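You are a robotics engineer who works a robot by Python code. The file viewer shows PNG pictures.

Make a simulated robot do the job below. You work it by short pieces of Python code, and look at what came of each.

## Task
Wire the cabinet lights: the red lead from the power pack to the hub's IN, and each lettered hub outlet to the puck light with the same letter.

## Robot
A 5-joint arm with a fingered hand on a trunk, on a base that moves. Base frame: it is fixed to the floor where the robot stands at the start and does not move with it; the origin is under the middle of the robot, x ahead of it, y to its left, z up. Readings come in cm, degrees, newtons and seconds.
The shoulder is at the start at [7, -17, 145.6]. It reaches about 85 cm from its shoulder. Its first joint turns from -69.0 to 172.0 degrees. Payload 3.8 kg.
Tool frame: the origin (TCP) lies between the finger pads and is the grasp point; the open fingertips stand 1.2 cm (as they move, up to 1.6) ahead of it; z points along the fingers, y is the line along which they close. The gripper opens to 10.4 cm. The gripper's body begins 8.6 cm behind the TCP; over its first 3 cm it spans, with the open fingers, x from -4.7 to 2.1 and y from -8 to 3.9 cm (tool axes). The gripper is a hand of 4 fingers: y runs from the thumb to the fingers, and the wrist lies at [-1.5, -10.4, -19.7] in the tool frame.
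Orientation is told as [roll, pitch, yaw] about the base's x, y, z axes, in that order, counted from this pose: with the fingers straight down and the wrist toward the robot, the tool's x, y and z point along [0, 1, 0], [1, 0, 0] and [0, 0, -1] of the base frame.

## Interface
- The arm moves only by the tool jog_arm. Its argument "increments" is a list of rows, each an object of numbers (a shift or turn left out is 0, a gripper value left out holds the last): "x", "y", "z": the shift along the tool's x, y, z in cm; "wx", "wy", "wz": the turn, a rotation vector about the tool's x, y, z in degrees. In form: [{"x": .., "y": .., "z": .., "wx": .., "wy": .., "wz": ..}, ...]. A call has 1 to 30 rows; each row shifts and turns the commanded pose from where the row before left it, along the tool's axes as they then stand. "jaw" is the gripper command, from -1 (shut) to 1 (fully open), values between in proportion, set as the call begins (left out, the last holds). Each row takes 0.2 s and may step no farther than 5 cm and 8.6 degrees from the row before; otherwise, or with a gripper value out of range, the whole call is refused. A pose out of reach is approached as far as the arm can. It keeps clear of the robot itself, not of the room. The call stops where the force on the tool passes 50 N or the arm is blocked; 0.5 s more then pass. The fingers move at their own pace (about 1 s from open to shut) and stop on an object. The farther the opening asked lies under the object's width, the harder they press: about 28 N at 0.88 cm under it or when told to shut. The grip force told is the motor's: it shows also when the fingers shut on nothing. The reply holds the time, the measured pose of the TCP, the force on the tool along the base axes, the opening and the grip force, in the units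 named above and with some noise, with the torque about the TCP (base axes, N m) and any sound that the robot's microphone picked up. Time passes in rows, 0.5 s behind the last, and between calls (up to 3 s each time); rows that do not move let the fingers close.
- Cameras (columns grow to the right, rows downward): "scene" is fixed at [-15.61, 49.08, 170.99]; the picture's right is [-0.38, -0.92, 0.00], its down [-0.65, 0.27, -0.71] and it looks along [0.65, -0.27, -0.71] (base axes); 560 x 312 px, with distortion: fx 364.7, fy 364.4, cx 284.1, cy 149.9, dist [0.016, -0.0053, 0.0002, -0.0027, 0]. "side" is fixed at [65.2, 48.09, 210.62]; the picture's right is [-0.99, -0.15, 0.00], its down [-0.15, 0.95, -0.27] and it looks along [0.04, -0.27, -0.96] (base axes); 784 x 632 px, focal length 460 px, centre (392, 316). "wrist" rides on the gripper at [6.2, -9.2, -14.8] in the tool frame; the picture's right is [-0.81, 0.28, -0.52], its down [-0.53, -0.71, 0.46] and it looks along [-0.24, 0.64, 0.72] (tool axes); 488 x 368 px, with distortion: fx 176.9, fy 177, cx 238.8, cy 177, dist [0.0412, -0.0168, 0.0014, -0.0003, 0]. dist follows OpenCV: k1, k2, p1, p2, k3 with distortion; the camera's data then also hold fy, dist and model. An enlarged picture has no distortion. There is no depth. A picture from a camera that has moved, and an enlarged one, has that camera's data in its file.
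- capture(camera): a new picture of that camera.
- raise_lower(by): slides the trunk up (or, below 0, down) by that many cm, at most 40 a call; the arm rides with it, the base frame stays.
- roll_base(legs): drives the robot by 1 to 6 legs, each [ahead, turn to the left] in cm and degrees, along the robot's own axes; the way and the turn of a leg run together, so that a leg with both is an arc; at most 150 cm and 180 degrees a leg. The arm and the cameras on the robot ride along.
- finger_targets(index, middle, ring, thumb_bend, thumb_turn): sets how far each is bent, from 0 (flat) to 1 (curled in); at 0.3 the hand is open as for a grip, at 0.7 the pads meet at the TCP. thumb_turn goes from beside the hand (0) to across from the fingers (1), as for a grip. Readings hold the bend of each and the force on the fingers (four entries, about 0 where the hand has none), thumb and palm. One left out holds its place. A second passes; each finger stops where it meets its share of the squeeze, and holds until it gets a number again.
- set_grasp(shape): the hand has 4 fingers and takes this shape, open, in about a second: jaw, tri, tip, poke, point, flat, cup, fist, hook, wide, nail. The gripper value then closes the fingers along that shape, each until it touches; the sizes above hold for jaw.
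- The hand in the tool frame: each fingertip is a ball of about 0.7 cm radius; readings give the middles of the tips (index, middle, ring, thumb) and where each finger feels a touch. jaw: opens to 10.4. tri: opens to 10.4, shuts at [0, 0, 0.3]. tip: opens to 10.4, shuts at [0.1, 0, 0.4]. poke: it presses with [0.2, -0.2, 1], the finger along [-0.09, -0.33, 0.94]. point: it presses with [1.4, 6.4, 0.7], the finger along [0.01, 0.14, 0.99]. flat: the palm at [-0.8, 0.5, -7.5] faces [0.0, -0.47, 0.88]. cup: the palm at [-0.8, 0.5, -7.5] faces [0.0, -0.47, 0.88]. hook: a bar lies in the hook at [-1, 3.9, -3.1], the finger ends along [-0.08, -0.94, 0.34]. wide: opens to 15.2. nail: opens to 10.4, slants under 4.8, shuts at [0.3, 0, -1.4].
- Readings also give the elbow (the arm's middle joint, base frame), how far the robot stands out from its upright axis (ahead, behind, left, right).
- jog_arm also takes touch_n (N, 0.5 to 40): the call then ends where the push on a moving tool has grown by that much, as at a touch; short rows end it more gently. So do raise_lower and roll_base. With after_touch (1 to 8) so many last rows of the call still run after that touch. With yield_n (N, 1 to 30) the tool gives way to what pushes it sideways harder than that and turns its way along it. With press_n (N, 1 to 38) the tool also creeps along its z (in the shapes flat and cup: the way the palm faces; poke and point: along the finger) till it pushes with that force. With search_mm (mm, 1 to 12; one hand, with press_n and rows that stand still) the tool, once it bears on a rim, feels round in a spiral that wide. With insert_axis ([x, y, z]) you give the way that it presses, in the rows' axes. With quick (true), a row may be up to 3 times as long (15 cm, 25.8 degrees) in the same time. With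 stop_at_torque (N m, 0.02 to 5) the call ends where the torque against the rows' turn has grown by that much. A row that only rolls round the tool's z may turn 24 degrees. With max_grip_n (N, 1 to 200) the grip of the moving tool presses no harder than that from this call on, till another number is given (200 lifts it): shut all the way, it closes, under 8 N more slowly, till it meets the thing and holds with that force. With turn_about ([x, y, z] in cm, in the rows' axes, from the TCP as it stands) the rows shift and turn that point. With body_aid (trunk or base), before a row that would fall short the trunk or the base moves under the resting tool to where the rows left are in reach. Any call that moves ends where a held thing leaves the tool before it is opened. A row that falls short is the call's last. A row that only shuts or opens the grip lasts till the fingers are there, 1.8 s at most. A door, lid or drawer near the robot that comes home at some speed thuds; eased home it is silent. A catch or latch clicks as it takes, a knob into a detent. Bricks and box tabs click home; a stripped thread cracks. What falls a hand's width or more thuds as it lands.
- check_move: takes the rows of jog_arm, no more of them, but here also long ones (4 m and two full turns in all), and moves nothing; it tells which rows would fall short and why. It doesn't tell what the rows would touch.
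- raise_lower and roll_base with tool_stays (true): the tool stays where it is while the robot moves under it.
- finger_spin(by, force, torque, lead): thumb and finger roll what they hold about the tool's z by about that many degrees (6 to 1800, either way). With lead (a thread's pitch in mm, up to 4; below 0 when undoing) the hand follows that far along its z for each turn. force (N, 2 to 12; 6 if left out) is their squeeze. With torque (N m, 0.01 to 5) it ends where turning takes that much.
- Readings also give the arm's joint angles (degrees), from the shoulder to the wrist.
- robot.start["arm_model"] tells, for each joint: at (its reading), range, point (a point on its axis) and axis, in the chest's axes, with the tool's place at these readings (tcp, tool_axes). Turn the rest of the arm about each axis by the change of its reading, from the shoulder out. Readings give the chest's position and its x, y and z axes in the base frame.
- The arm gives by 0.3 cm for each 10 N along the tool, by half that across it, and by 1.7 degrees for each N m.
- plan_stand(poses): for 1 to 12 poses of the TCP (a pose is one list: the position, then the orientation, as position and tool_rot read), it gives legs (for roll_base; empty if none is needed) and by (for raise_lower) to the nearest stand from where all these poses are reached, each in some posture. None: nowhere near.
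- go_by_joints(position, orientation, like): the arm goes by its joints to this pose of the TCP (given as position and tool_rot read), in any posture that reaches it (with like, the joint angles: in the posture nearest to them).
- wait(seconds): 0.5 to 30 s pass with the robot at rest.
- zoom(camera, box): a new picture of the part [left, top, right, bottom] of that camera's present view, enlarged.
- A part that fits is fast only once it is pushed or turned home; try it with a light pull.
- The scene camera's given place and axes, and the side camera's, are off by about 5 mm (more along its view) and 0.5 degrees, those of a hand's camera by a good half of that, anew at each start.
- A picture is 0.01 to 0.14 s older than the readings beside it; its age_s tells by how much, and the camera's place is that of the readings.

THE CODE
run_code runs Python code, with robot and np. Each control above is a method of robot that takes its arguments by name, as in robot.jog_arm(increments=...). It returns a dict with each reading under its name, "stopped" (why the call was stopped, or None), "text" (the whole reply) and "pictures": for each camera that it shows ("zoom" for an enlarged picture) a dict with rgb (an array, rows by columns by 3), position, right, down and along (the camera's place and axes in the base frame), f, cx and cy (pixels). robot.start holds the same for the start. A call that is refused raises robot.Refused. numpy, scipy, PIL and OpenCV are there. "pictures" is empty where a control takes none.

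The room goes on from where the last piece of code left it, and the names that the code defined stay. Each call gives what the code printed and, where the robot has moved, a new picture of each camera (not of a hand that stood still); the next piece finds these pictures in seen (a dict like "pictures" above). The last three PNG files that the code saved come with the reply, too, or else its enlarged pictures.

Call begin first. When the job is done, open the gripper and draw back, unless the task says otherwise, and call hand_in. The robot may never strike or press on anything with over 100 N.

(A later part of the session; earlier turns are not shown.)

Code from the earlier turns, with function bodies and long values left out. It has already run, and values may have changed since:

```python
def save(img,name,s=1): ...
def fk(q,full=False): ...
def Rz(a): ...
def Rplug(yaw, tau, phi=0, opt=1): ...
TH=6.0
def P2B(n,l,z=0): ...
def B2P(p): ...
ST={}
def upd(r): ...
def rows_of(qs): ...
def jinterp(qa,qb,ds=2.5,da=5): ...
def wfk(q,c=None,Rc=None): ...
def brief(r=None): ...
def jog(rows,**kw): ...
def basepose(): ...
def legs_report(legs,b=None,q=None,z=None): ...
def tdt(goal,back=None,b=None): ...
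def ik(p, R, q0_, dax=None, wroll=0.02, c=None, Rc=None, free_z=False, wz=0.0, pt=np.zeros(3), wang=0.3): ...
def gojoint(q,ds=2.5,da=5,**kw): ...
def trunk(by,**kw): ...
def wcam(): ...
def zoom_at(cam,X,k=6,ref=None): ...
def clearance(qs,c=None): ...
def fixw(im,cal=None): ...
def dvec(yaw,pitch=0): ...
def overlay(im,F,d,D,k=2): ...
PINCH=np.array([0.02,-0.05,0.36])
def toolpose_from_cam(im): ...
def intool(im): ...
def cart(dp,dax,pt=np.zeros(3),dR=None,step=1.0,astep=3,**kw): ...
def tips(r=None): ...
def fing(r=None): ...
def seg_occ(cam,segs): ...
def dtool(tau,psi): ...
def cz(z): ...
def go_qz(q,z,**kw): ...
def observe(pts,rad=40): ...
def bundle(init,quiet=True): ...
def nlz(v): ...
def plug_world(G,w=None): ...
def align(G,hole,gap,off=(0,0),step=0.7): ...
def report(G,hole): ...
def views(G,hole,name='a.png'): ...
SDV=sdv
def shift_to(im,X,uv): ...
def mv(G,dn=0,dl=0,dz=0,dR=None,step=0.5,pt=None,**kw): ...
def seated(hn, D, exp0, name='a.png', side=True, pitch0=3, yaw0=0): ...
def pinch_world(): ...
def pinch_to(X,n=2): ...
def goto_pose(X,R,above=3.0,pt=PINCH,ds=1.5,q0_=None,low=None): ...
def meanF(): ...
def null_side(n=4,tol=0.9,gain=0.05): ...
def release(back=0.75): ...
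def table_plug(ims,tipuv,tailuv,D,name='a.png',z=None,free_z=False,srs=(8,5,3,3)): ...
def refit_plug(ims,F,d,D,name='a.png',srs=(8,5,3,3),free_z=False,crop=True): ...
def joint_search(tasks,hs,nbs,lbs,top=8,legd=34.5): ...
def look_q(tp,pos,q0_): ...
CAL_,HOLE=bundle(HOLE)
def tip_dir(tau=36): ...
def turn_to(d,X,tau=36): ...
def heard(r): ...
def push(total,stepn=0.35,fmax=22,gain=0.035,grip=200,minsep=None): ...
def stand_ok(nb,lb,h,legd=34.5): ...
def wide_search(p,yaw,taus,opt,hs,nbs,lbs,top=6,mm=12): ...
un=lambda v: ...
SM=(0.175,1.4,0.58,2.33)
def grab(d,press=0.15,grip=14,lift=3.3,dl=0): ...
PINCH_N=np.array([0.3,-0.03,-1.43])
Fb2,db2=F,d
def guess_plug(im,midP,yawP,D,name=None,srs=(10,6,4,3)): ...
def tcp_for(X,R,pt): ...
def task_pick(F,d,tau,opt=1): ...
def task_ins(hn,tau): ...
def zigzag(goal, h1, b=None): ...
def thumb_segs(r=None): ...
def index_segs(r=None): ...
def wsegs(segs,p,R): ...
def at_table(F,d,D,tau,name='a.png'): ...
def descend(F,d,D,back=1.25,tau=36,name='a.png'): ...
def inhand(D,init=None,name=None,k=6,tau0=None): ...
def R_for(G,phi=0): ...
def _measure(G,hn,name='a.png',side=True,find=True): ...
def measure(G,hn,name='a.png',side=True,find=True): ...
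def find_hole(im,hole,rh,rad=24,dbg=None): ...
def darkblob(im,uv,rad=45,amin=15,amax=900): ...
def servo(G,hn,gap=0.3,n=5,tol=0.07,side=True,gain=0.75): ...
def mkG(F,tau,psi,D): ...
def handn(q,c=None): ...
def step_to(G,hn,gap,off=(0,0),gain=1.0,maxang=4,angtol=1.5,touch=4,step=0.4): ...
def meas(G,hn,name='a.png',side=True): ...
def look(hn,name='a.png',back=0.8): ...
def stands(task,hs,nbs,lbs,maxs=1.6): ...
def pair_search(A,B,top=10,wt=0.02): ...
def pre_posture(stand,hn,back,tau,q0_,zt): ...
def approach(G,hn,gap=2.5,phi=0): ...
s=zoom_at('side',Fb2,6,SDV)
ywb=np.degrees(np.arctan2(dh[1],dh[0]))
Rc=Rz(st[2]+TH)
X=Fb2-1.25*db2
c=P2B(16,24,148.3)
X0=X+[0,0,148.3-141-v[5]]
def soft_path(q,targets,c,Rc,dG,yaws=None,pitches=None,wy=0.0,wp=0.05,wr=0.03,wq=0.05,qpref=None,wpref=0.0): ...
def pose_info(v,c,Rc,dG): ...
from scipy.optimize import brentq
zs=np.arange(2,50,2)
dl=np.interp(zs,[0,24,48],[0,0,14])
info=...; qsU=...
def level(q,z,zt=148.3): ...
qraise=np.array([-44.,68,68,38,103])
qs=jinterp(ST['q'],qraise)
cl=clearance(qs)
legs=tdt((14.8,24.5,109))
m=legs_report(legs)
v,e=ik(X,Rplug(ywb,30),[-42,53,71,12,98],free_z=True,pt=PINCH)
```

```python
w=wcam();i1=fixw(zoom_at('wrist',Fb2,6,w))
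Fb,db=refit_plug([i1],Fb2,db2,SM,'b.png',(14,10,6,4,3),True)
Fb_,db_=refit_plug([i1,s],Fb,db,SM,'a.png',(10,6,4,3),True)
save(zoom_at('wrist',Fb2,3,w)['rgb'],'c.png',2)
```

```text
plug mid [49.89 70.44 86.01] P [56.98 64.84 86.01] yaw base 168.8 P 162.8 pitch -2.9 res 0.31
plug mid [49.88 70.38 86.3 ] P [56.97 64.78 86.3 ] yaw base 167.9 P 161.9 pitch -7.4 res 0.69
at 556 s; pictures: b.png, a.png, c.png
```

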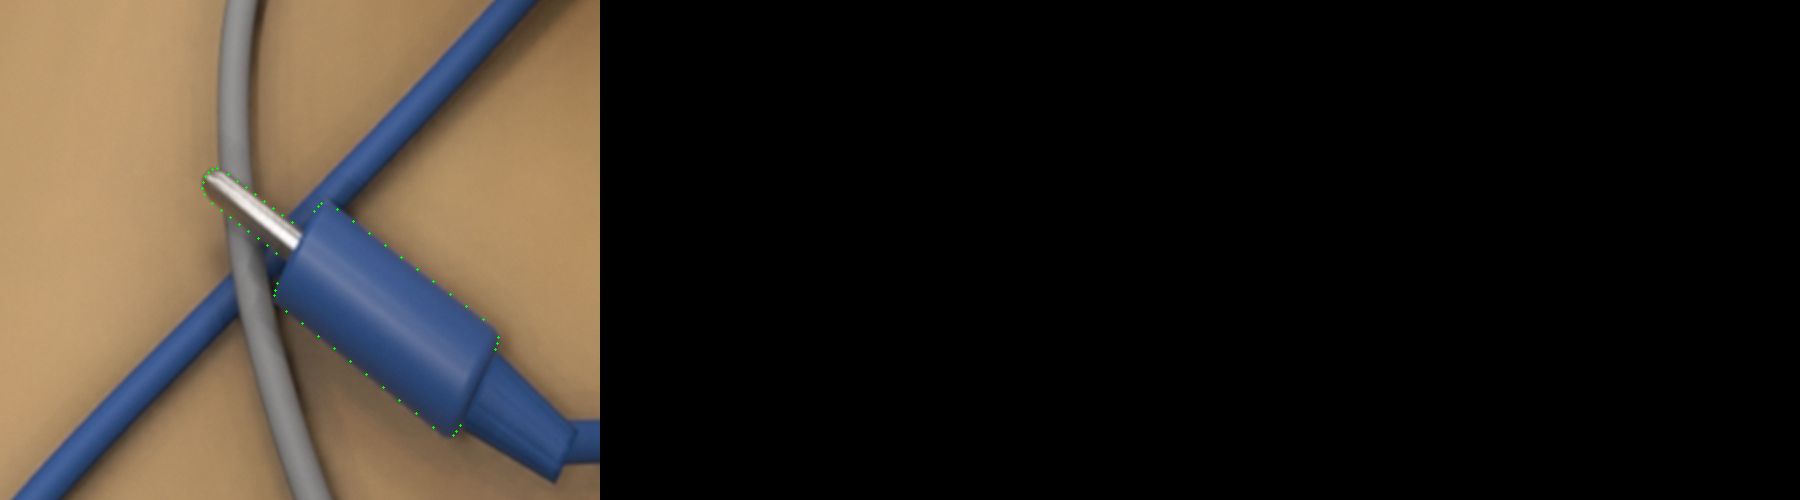

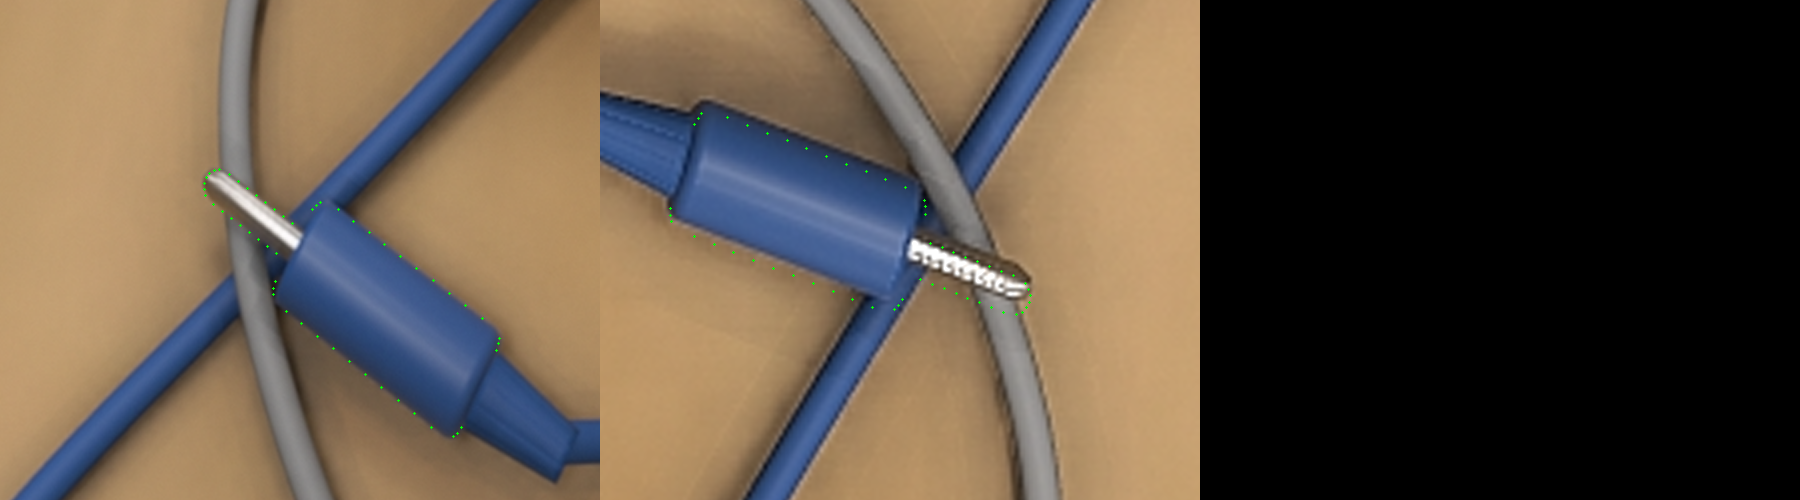

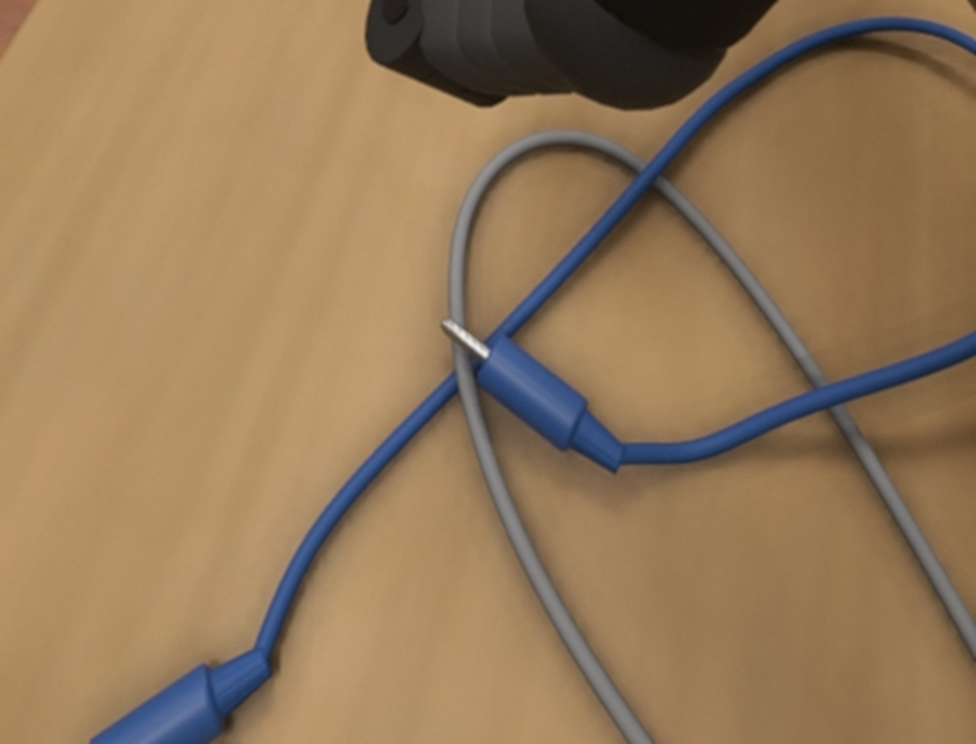

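```python
jog([{}]*4,jaw=-0.65,max_grip_n=12)
dh=dvec(168.3);Fb=np.array([Fb[0],Fb[1],85.95]);X=Fb-1.3*dh;X[2]=86.05
zf=goto_pose(X,Rplug(168.3,27),above=3.0,q0_=[-42,54,69,18,100])
w=wcam();i2=fixw(zoom_at('wrist',Fb,4,w));save(overlay(i2,Fb,dh,SM),'a.png')
s2=zoom_at('side',Fb,6,SDV);save(overlay(s2,Fb,dh,SM,2)[332:932,484:1084],'b.png')
print(B2P(pinch_world()),B2P(X),tips())
```

```text
plan q [-43.   55.3  71.3  14.3  99.1] trunk 140.3 via 148.0 clearance [ 67.49  92.99 109.19]
stop: None | P [57.04 64.81 87.44] | q [-43.1  55.5  71.1  14.5  99.2] | F [0.6, -0.3, 0.4] T [0.06, -0.03, 0.02] | open 1.83 grip 0.0 | base [ 14.91  24.65 143.16] 108.5
[57.34 64.79 88.94] [57.1  64.79 86.05] [[50.63 71.87 88.71]
 [50.   68.62 88.85]]
at 563 s; pictures: scene, wrist, side, a.png, b.png
```

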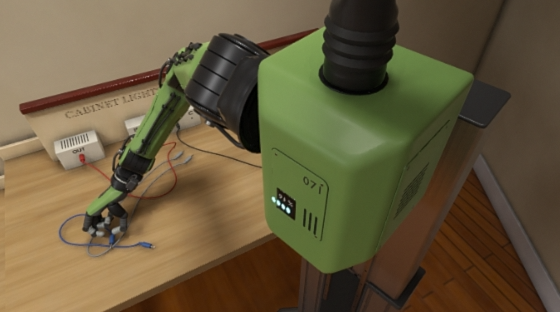

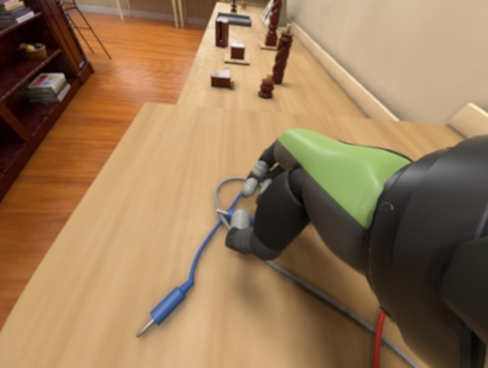

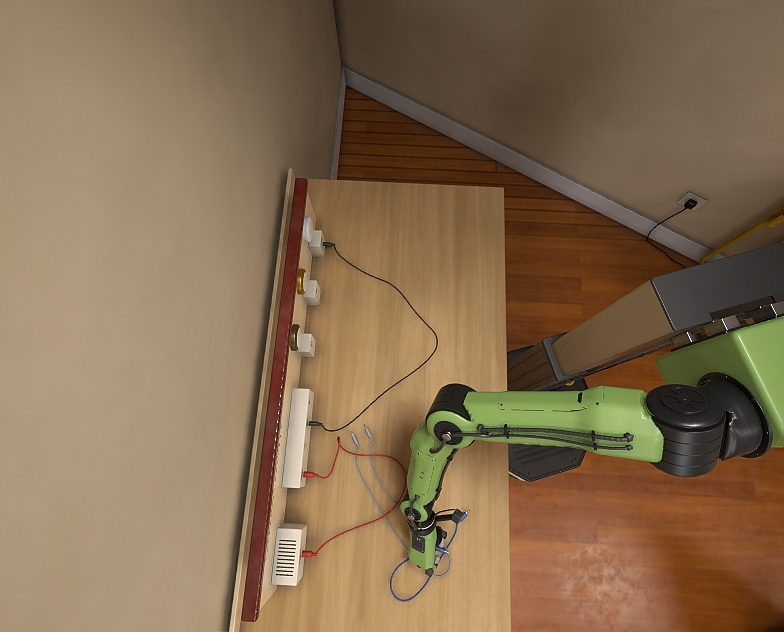

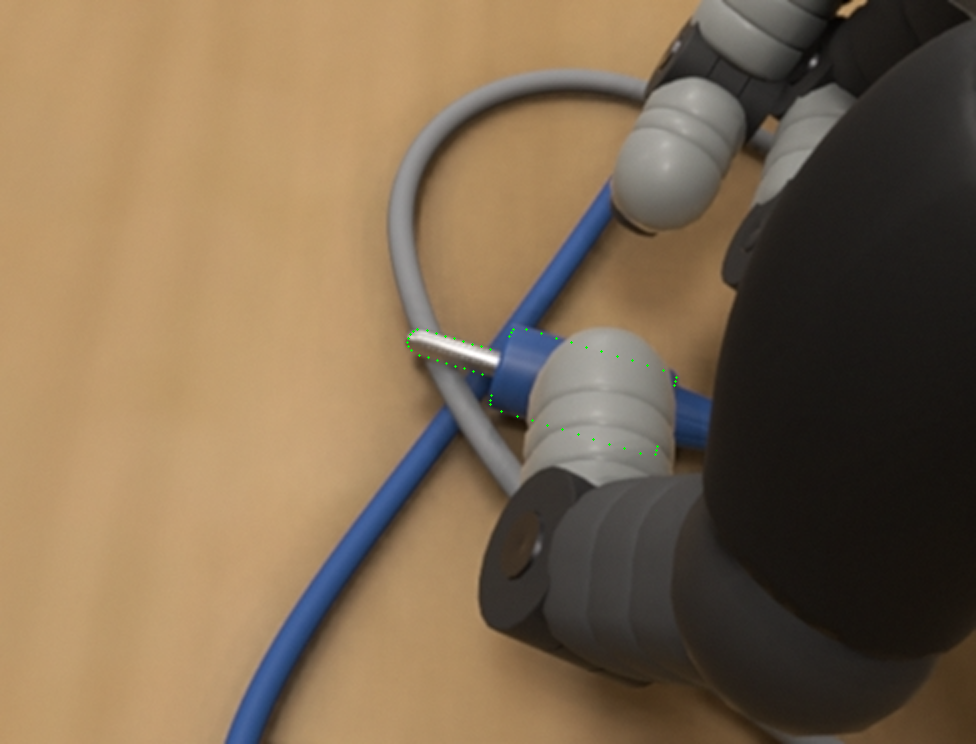

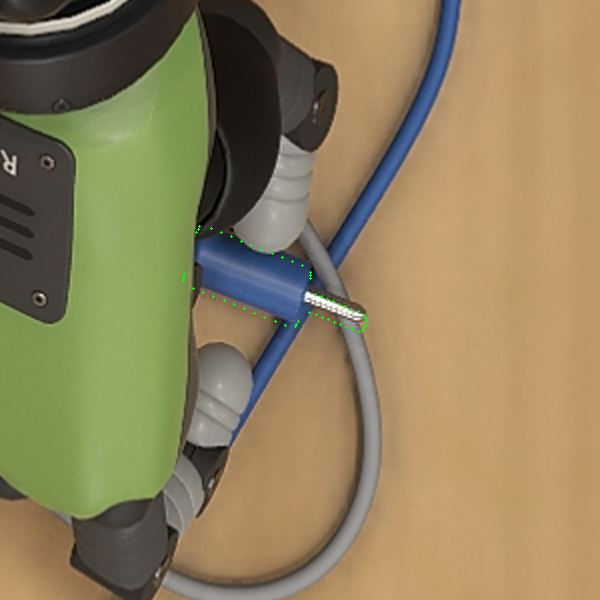

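```python
cart(0.22*dh,dh,pt=PINCH)
r=trunk(86.2-pinch_world()[2],touch_n=1.5);print(r['stopped'],tips(),r['finger forces'],r.get('touch'))
w=wcam();i2=fixw(zoom_at('wrist',Fb,6,w));p,R=toolpose_from_cam(w);i2['occ']=seg_occ(i2['position'],wsegs(thumb_segs(),p,R))
F2,d2=refit_plug([i2],Fb,dh,SM,None,(12,8,5,3),True);save(overlay(i2,F2,d2,SM),'a.png')
e=(p+R@PINCH)-F2;sv=np.cross([0,0,1],dh);print('behind %.2f left %.2f above %.2f'%(-e@d2,e@sv,(e-(e@d2)*d2)[2]))
s2=zoom_at('side',Fb,6,SDV);save(overlay(s2,Fb,dh,SM,2)[332:932,484:1084],'b.png')
```

```text
None [[50.32 71.9  86.18]
 [49.69 68.65 86.33]] [0.1, 0.0, 0.1, 0.0, 0.1, 0.0] None
plug mid [49.92 70.3  86.2 ] P [57.  64.7 86.2] yaw base 164.6 P 158.6 pitch -7.4 res 0.27
behind 1.34 left -0.14 above 0.02
at 566 s; pictures: scene, wrist, side, a.png, b.png
```

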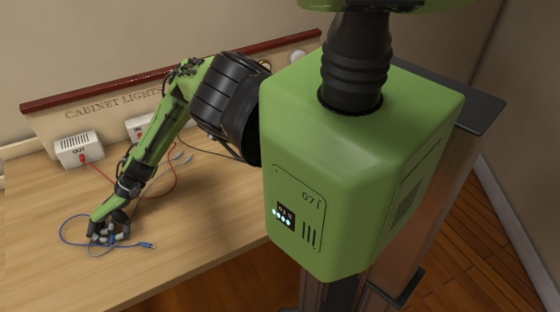

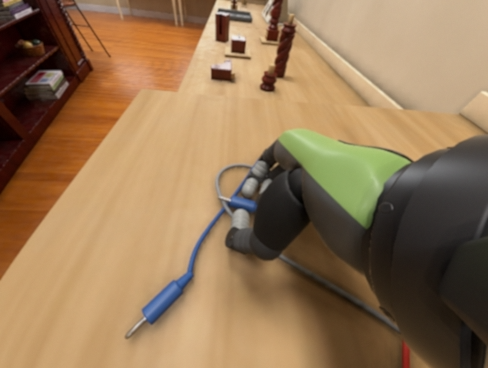

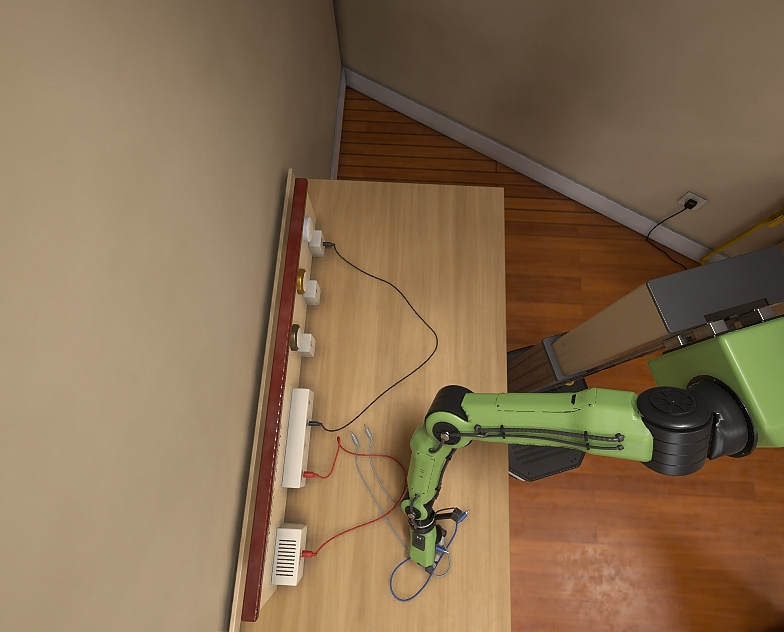

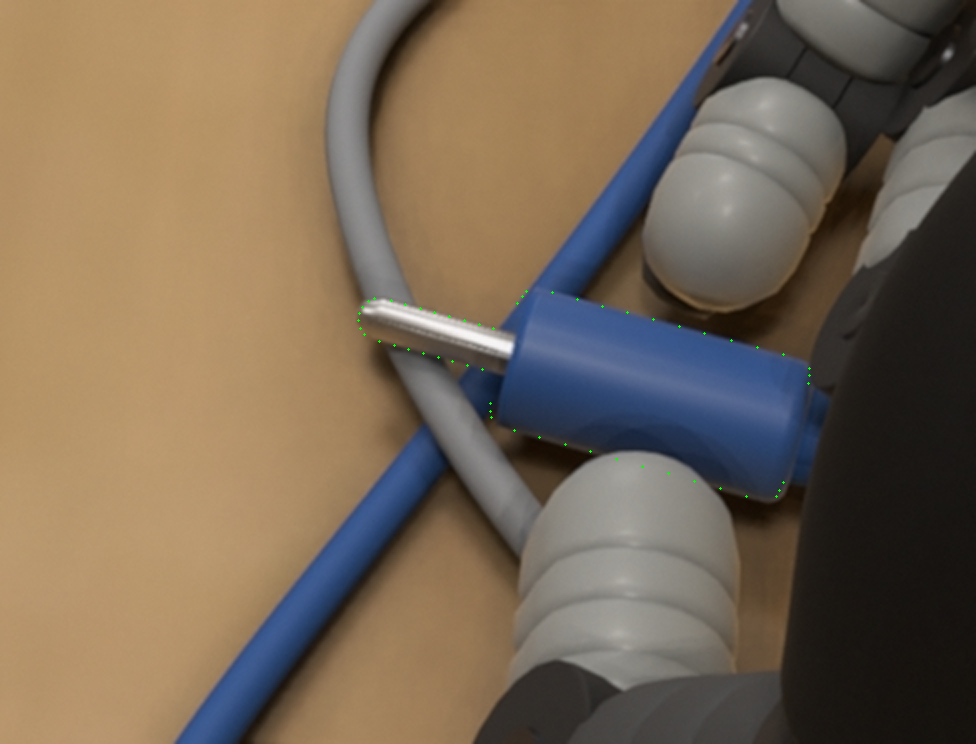

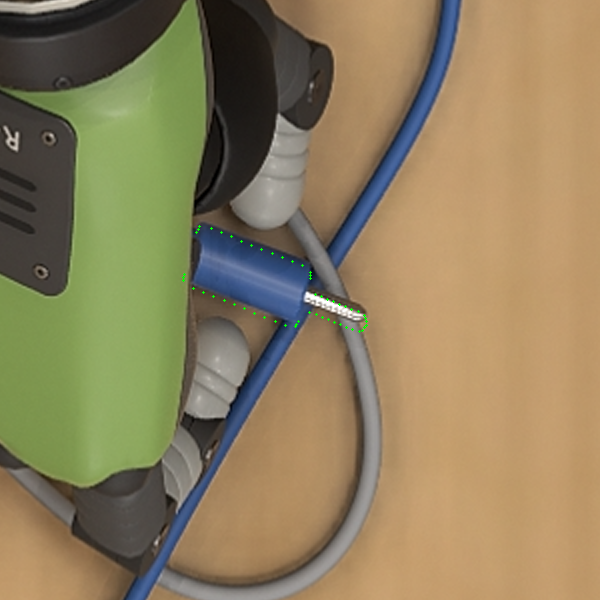

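```python
r=trunk(-0.15,touch_n=1.5);print(r['stopped'],tips(),r['finger forces'])
r=jog([{}]*7,jaw=-1,max_grip_n=12);brief();fing()
r=trunk(3);brief();fing()
G=inhand(SM,mkG([1.35,-0.2,-0.5],29,-1,SM),'a.png')
save(zoom_at('wrist',pinch_world(),2.5,wcam())['rgb'],'b.png',2)
```

```text
the force on the tool changed by as much as was asked; the commanded pose is now the measured one [[50.25 71.85 85.93]
 [49.62 68.61 86.08]] [0.0, 0.0, 0.1, 0.0, 0.0, 0.1]
stop: None | P [56.68 64.82 84.66] | q [-43.   55.4  71.5  14.2  99.2] | F [0.9, -0.5, 2.1] T [-0.04, 0.02, -0.01] | open 0.48 grip 12.3 | base [ 14.91  24.62 140.3 ] 108.5
   grip 12.3 open 0.48 ff [11.3, 0.0, 0.1, 0.0, 11.8, 0.1] tips [0.35, 0.82, -1.28] [0.29, -1.16, -1.49] touch [[0.4, 0.4, -1.3], None, None, [0.31, -0.61, -1.34]]
stop: None | P [56.75 64.83 87.53] | q [-43.2  55.5  71.6  14.1  99.3] | F [0.3, -0.3, 0.1] T [0.02, 0.03, 0.03] | open 0.45 grip 12.6 | base [ 14.91  24.71 143.18] 108.5
   grip 12.6 open 0.45 ff [11.0, 0.1, 0.0, 0.1, 11.0, 0.0] tips [0.35, 0.82, -1.28] [0.29, -1.16, -1.49] touch [[0.39, 0.42, -1.29], None, None, [0.24, -0.78, -1.35]]
in hand: F [ 1.56 -0.53 -0.95] tau 23.0 psi -6.6 res 0.34 pinch behind front 1.35 off axis [-0.01  0.25  0.09] tip px [-138.91  132.14]
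at 570 s; pictures: scene, wrist, side, a.png, b.png
```

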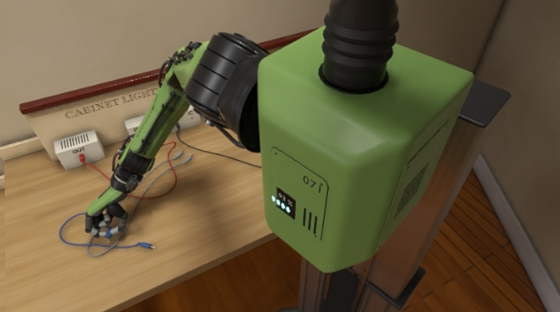

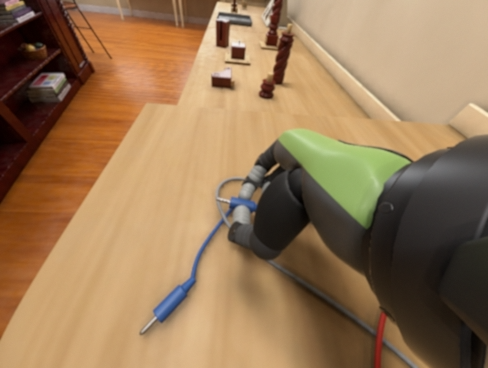

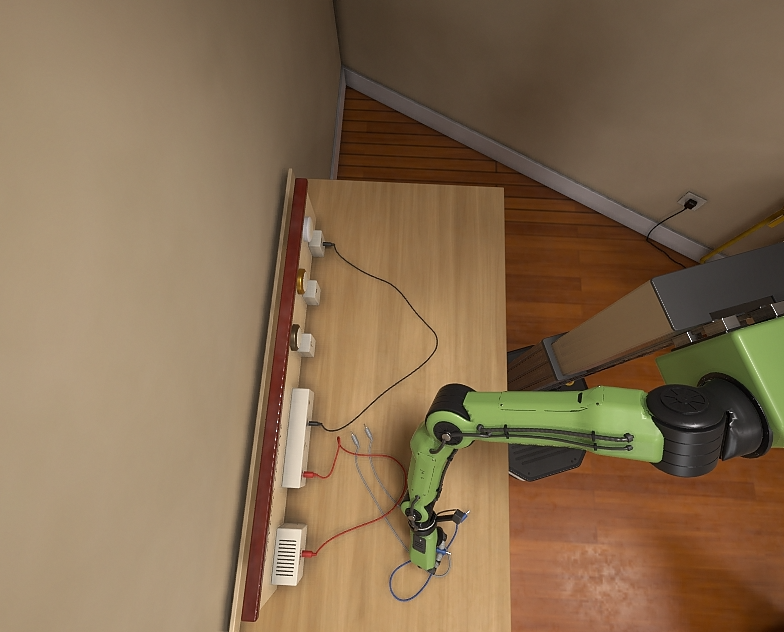

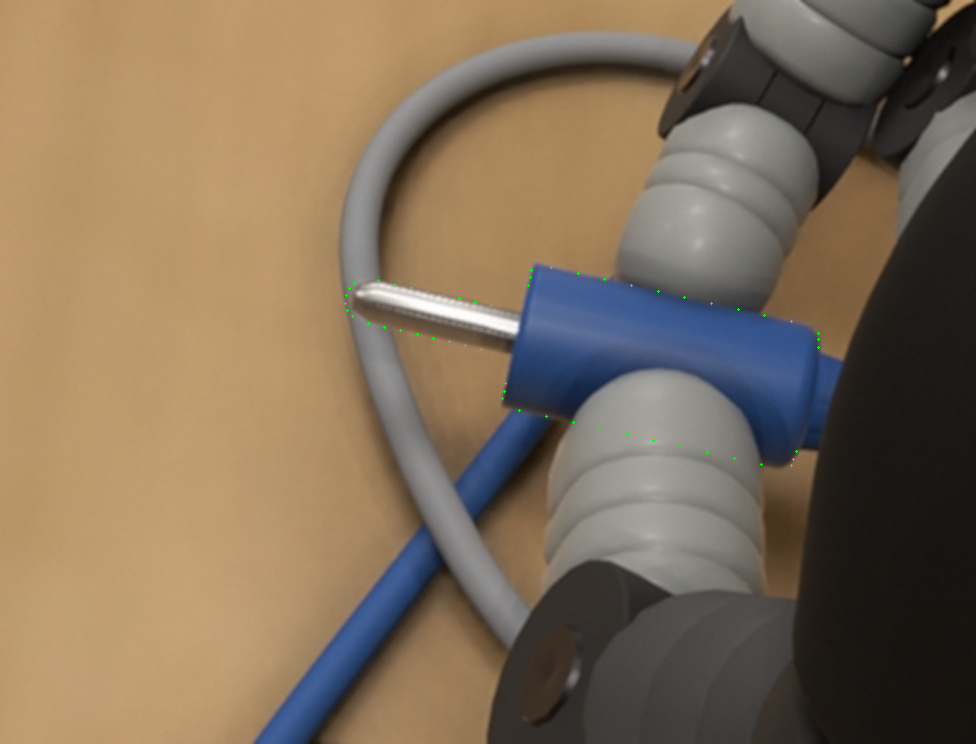

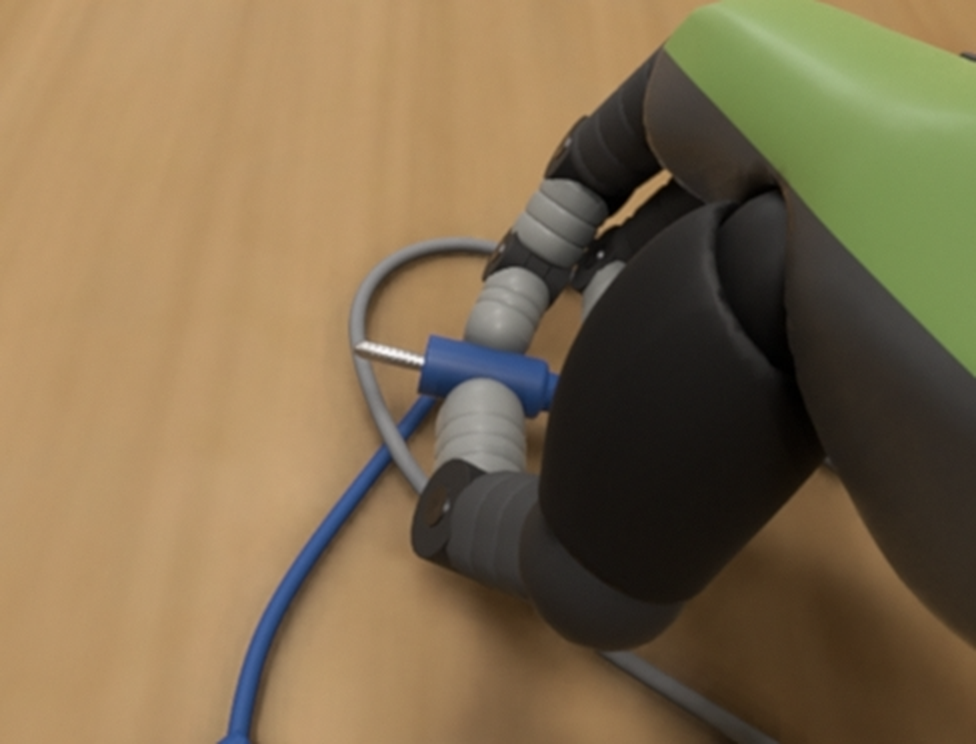

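```python
trunk(148.3-ST['c'][2])
X0=pinch_world();zs=np.arange(2,50,2);dl=np.interp(zs,[0,24,48],[0,0,14])
qsU,info=soft_path(ST['q'],[X0+[0,0,z]+d_*dvec(TH+85) for z,d_ in zip(zs,dl)],ST['c'],ST['Rc'],dtool(26,0),pitches=np.interp(zs,[0,48],[0,45]),wp=0.03,wr=0.03)
for q,i in list(zip(qsU[1:],info))[1::2]: print(q.round(0),i.round(0))
def dense(qs,ds=1.0,da=3):
    out=[qs[0]]
    for a,b in zip(qs[:-1],qs[1:]): out+=list(jinterp(a,b,ds,da))[1:]
    return out
r=jog(rows_of(dense(qsU[:11],1.2)));brief();fing()
save(zoom_at('scene',P2B(56,66,98),2.5,seen['scene'])['rgb'],'a.png',2)
```

```text
[-49.  66.  73.  23. 101.] [ 57.  65.  98. 174.   1.   2.]
[-54.  74.  70.  37. 103.] [  57.   65.  102. -174.    5.    4.]
[-54.  77.  64.  53. 104.] [  57.   65.  106. -165.   11.    3.]
[-54.  81.  59.  66. 104.] [  57.   65.  110. -158.   16.    1.]
[-54.  85.  55.  78. 105.] [  57.   65.  114. -151.   20.    0.]
[-54.  88.  52.  88. 105.] [  57.   65.  118. -144.   24.   -1.]
[-52.  92.  48.  94. 108.] [  58.   67.  122. -140.   24.   -1.]
[-49.  96.  45.  98. 111.] [  58.   70.  126. -139.   23.   -1.]
[-45.  99.  41. 101. 116.] [  58.   72.  130. -140.   22.   -1.]
[-41. 101.  38. 102. 123.] [  58.   74.  134. -144.   22.   -0.]
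[-35. 102.  35. 101. 131.] [  58.   77.  138. -150.   22.   -1.]
[-29. 103.  34.  97. 142.] [  59.   79.  142. -159.   25.   -1.]
stop: None | P [ 56.36  64.45 112.85] | q [-54.1  84.3  55.5  77.6 104.2] | F [0.3, 0.0, -0.3] T [0.02, 0.01, 0.05] | open 0.45 grip 11.9 | base [ 14.87  24.58 148.52] 108.5
   grip 11.9 open 0.45 ff [11.0, 0.1, 0.0, 0.0, 11.0, 0.0] tips [0.35, 0.82, -1.28] [0.29, -1.16, -1.49] touch [[0.43, 0.37, -1.35], None, None, [0.25, -0.66, -1.4]]
at 576 s; pictures: scene, wrist, side, a.png
```

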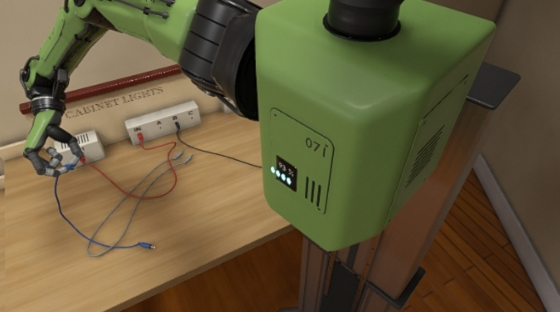

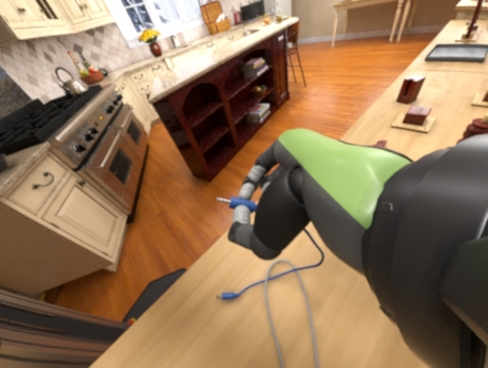

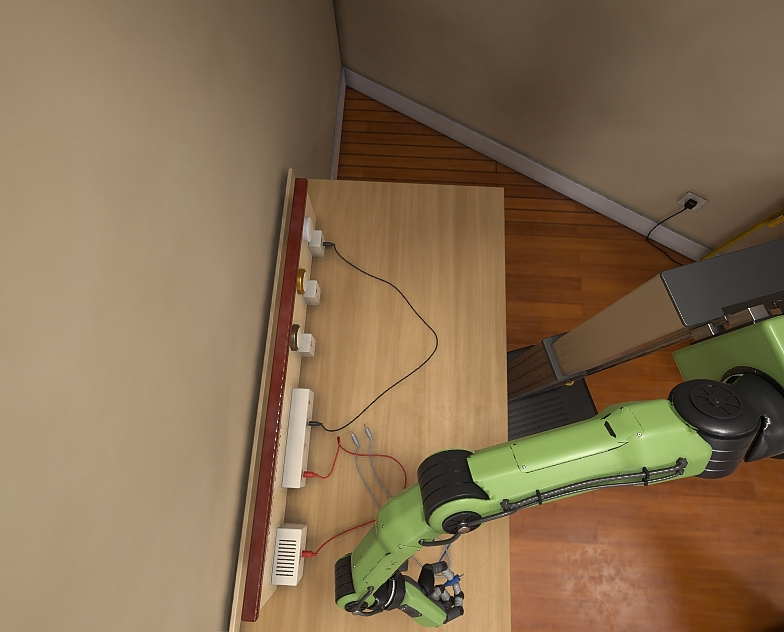

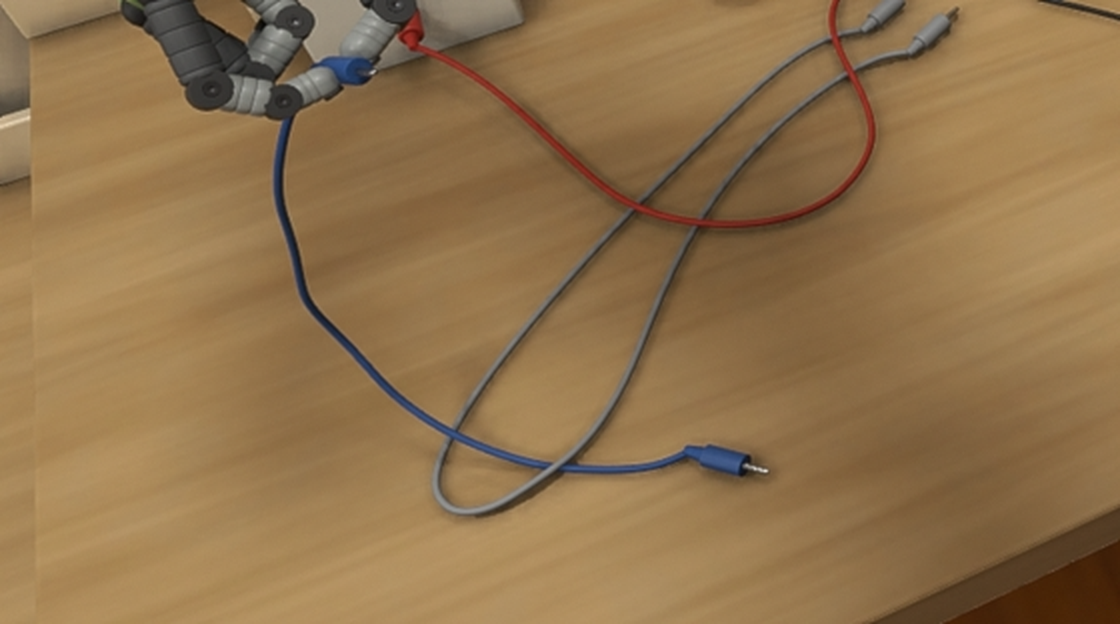

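```python
SCV=seen['scene']
r=jog(rows_of(dense([ST['q']]+qsU[11:19],1.0)));brief();fing()
save(zoom_at('scene',P2B(56,66,96),2.5,SCV)['rgb'],'a.png',2)
```

```text
stop: None | P [ 57.33  71.56 129.28] | q [-44.9  98.9  40.5 101.4 116.7] | F [-0.2, -0.1, -0.2] T [-0.02, -0.03, 0.0] | open 0.43 grip 11.6 | base [ 14.84  24.55 148.29] 108.5
   grip 11.6 open 0.43 ff [10.9, 0.0, 0.1, 0.0, 11.0, 0.0] tips [0.35, 0.82, -1.28] [0.29, -1.16, -1.49] touch [[0.31, 0.42, -1.26], None, None, [0.3, -0.73, -1.4]]
at 582 s; pictures: scene, wrist, side, a.png
```

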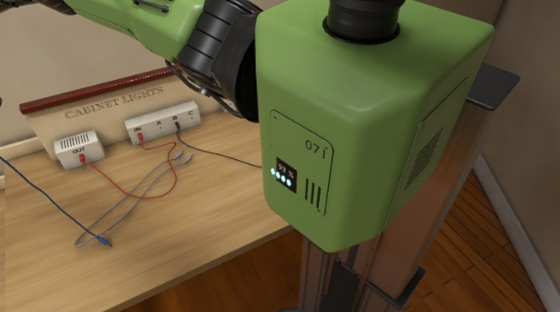

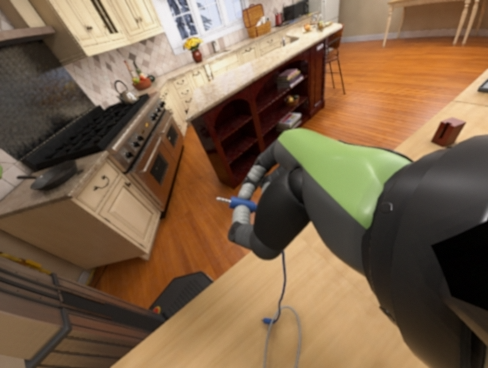

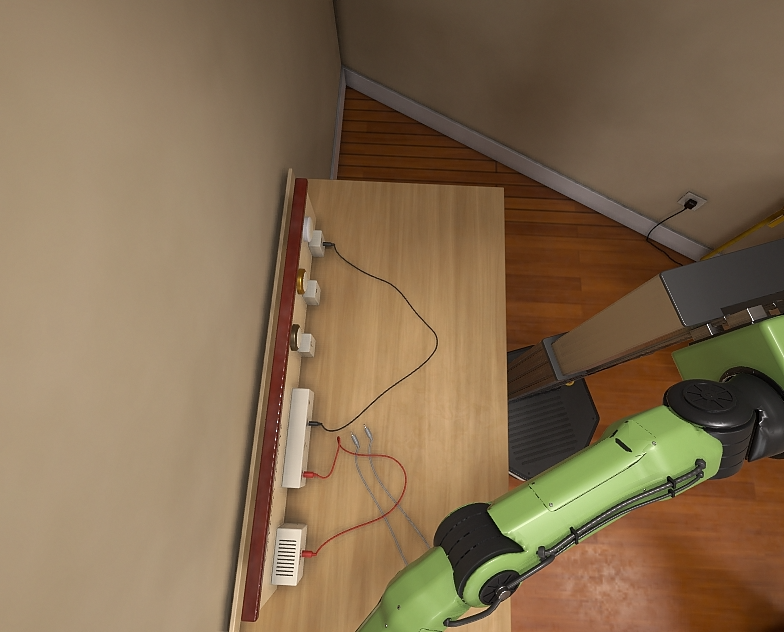

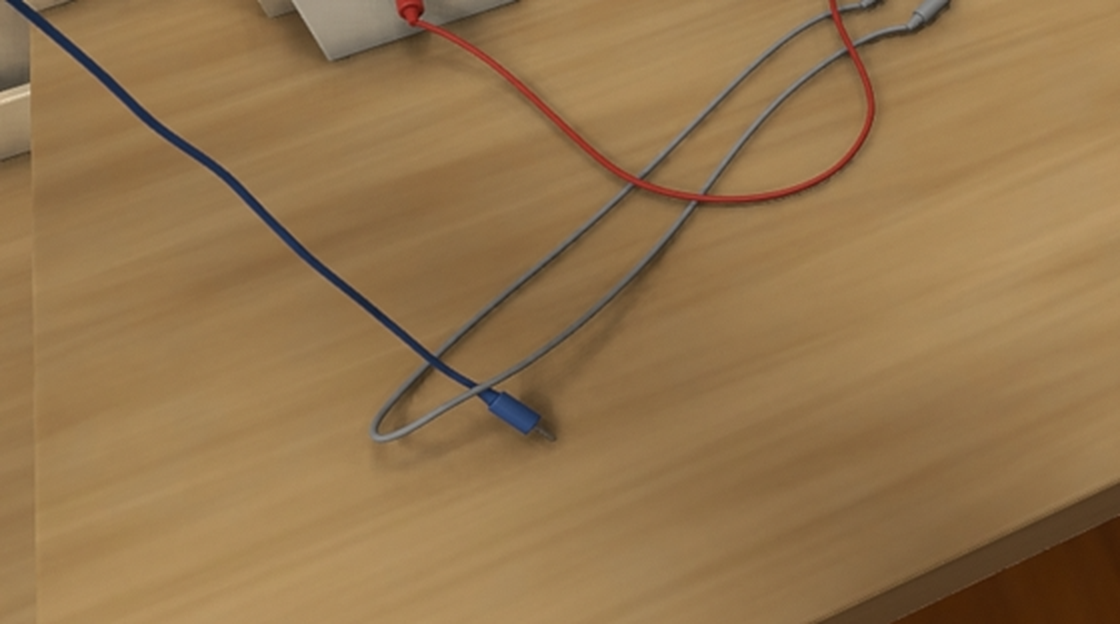

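```python
r=jog(rows_of(dense([ST['q']]+qsU[19:22],0.8)));brief();fing()
save(zoom_at('scene',P2B(56,68,92),3,SCV)['rgb'],'a.png',2)
```

```text
stop: None | P [ 57.39  75.2  134.98] | q [-37.9 101.9  36.5 101.3 127. ] | F [0.3, -0.4, -0.5] T [0.02, 0.03, -0.02] | open 0.43 grip 11.8 | base [ 14.83  24.56 148.29] 108.5
   grip 11.8 open 0.43 ff [10.9, 0.1, 0.0, 0.0, 11.0, 0.0] tips [0.35, 0.82, -1.28] [0.29, -1.16, -1.49] touch [[0.36, 0.4, -1.3], None, None, [0.3, -0.72, -1.26]]
at 584 s; pictures: scene, wrist, side, a.png
```

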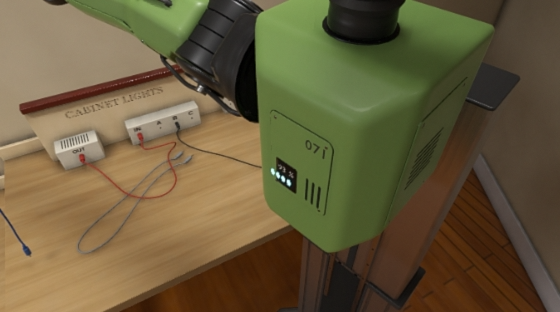

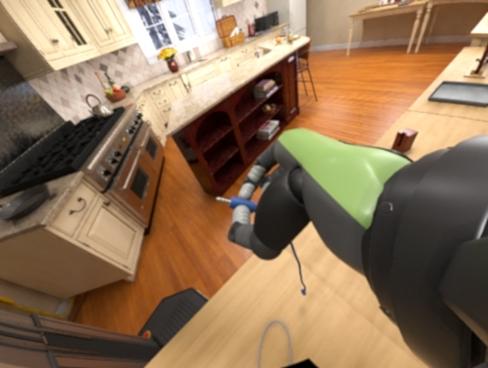

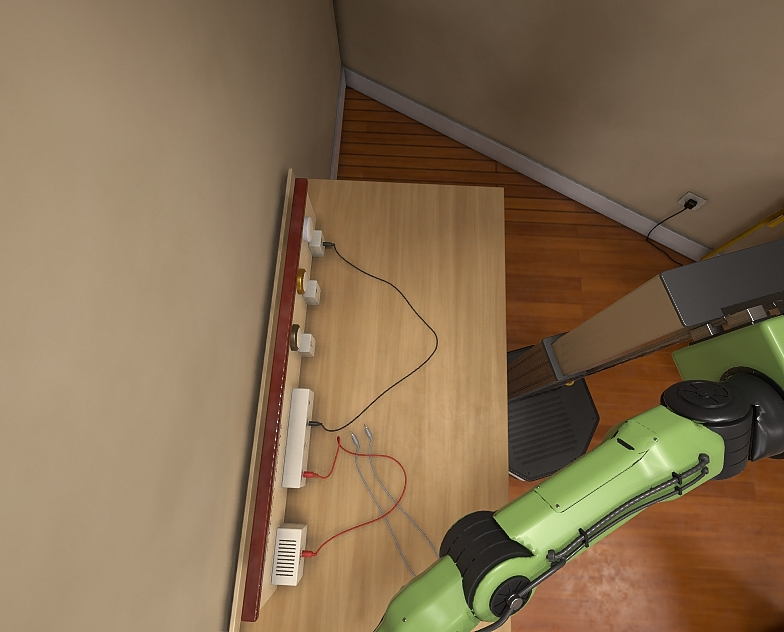

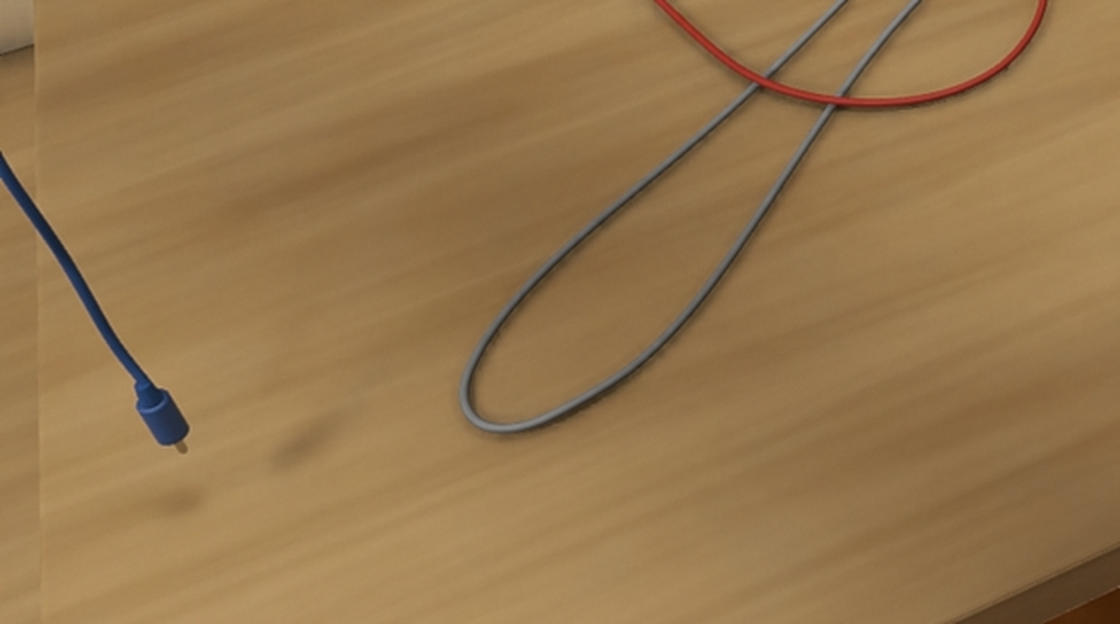

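```python
r=jog(rows_of(dense([ST['q']]+qsU[22:25],0.8)));brief();fing()
def task_ins(hn,tau,phi=0,q3=42):
    H=B2P(HOLE[hn]);R=Rplug(-0.6,tau,phi);return (tcp_for([H[0]-1.0,H[1],H[2]],R,PINCH_N),R,q3)
B=stands(task_ins('hC',26,5,50),range(10,80,5),range(4,30,2),range(30,80,2),2.5)
for k in B[:12]: print(round(k[0],2),k[1:])
print()
B2=stands(task_ins('C',26,0,50),range(10,80,5),range(4,30,2),range(20,80,2),2.5)
for k in B2[:6]: print(round(k[0],2),k[1:])
```

```text
stop: None | P [ 57.62  78.79 140.9 ] | q [-28.7 103.1  34.3  97.4 141.4] | F [0.4, 0.0, -0.3] T [-0.03, 0.0, 0.02] | open 0.43 grip 12.1 | base [ 14.84  24.57 148.29] 108.5
   grip 12.1 open 0.43 ff [10.9, 0.1, 0.0, 0.0, 11.0, 0.0] tips [0.35, 0.82, -1.28] [0.29, -1.16, -1.49] touch [[0.45, 0.42, -1.29], None, None, [0.31, -0.69, -1.35]]
1.01 (40, 26, 48, [(np.float64(136.6), [-2.0, 40.0, 86.0, -89.0, 140.0])])
1.02 (35, 26, 52, [(np.float64(135.1), [-0.0, 40.0, 87.0, -89.0, 135.0])])
1.02 (40, 24, 50, [(np.float64(138.6), [0.0, 40.0, 77.0, -82.0, 139.0])])
1.03 (40, 28, 48, [(np.float64(136.9), [-6.0, 39.0, 90.0, -91.0, 142.0])])
1.04 (45, 26, 44, [(np.float64(138.2), [-4.0, 39.0, 85.0, -90.0, 145.0])])
1.05 (35, 28, 50, [(np.float64(132.7), [-2.0, 40.0, 96.0, -96.0, 136.0])])
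1.05 (40, 22, 52, [(np.float64(140.0), [4.0, 40.0, 68.0, -76.0, 136.0])])
1.05 (40, 26, 50, [(np.float64(139.1), [-3.0, 39.0, 81.0, -84.0, 141.0])])
1.06 (40, 28, 46, [(np.float64(134.1), [-4.0, 39.0, 95.0, -97.0, 141.0])])
1.07 (45, 24, 46, [(np.float64(140.3), [-1.0, 39.0, 76.0, -83.0, 143.0])])
1.07 (40, 24, 52, [(np.float64(140.8), [-0.0, 40.0, 72.0, -77.0, 139.0])])
1.07 (45, 28, 44, [(np.float64(138.3), [-7.0, 39.0, 89.0, -92.0, 147.0])])

1.06 (30, 28, 46, [(np.float64(133.7), [-2.0, 44.0, 86.0, -85.0, 131.0])])
1.09 (30, 26, 50, [(np.float64(136.6), [1.0, 44.0, 72.0, -73.0, 128.0])])
1.09 (30, 28, 48, [(np.float64(135.9), [-3.0, 44.0, 81.0, -79.0, 131.0])])
1.1 (40, 28, 36, [(np.float64(134.8), [-6.0, 43.0, 90.0, -93.0, 141.0])])
1.1 (30, 26, 48, [(np.float64(134.8), [2.0, 44.0, 77.0, -79.0, 128.0])])
1.11 (35, 28, 42, [(np.float64(135.5), [-5.0, 44.0, 86.0, -86.0, 136.0])])
at 589 s; pictures: scene, wrist, side
```

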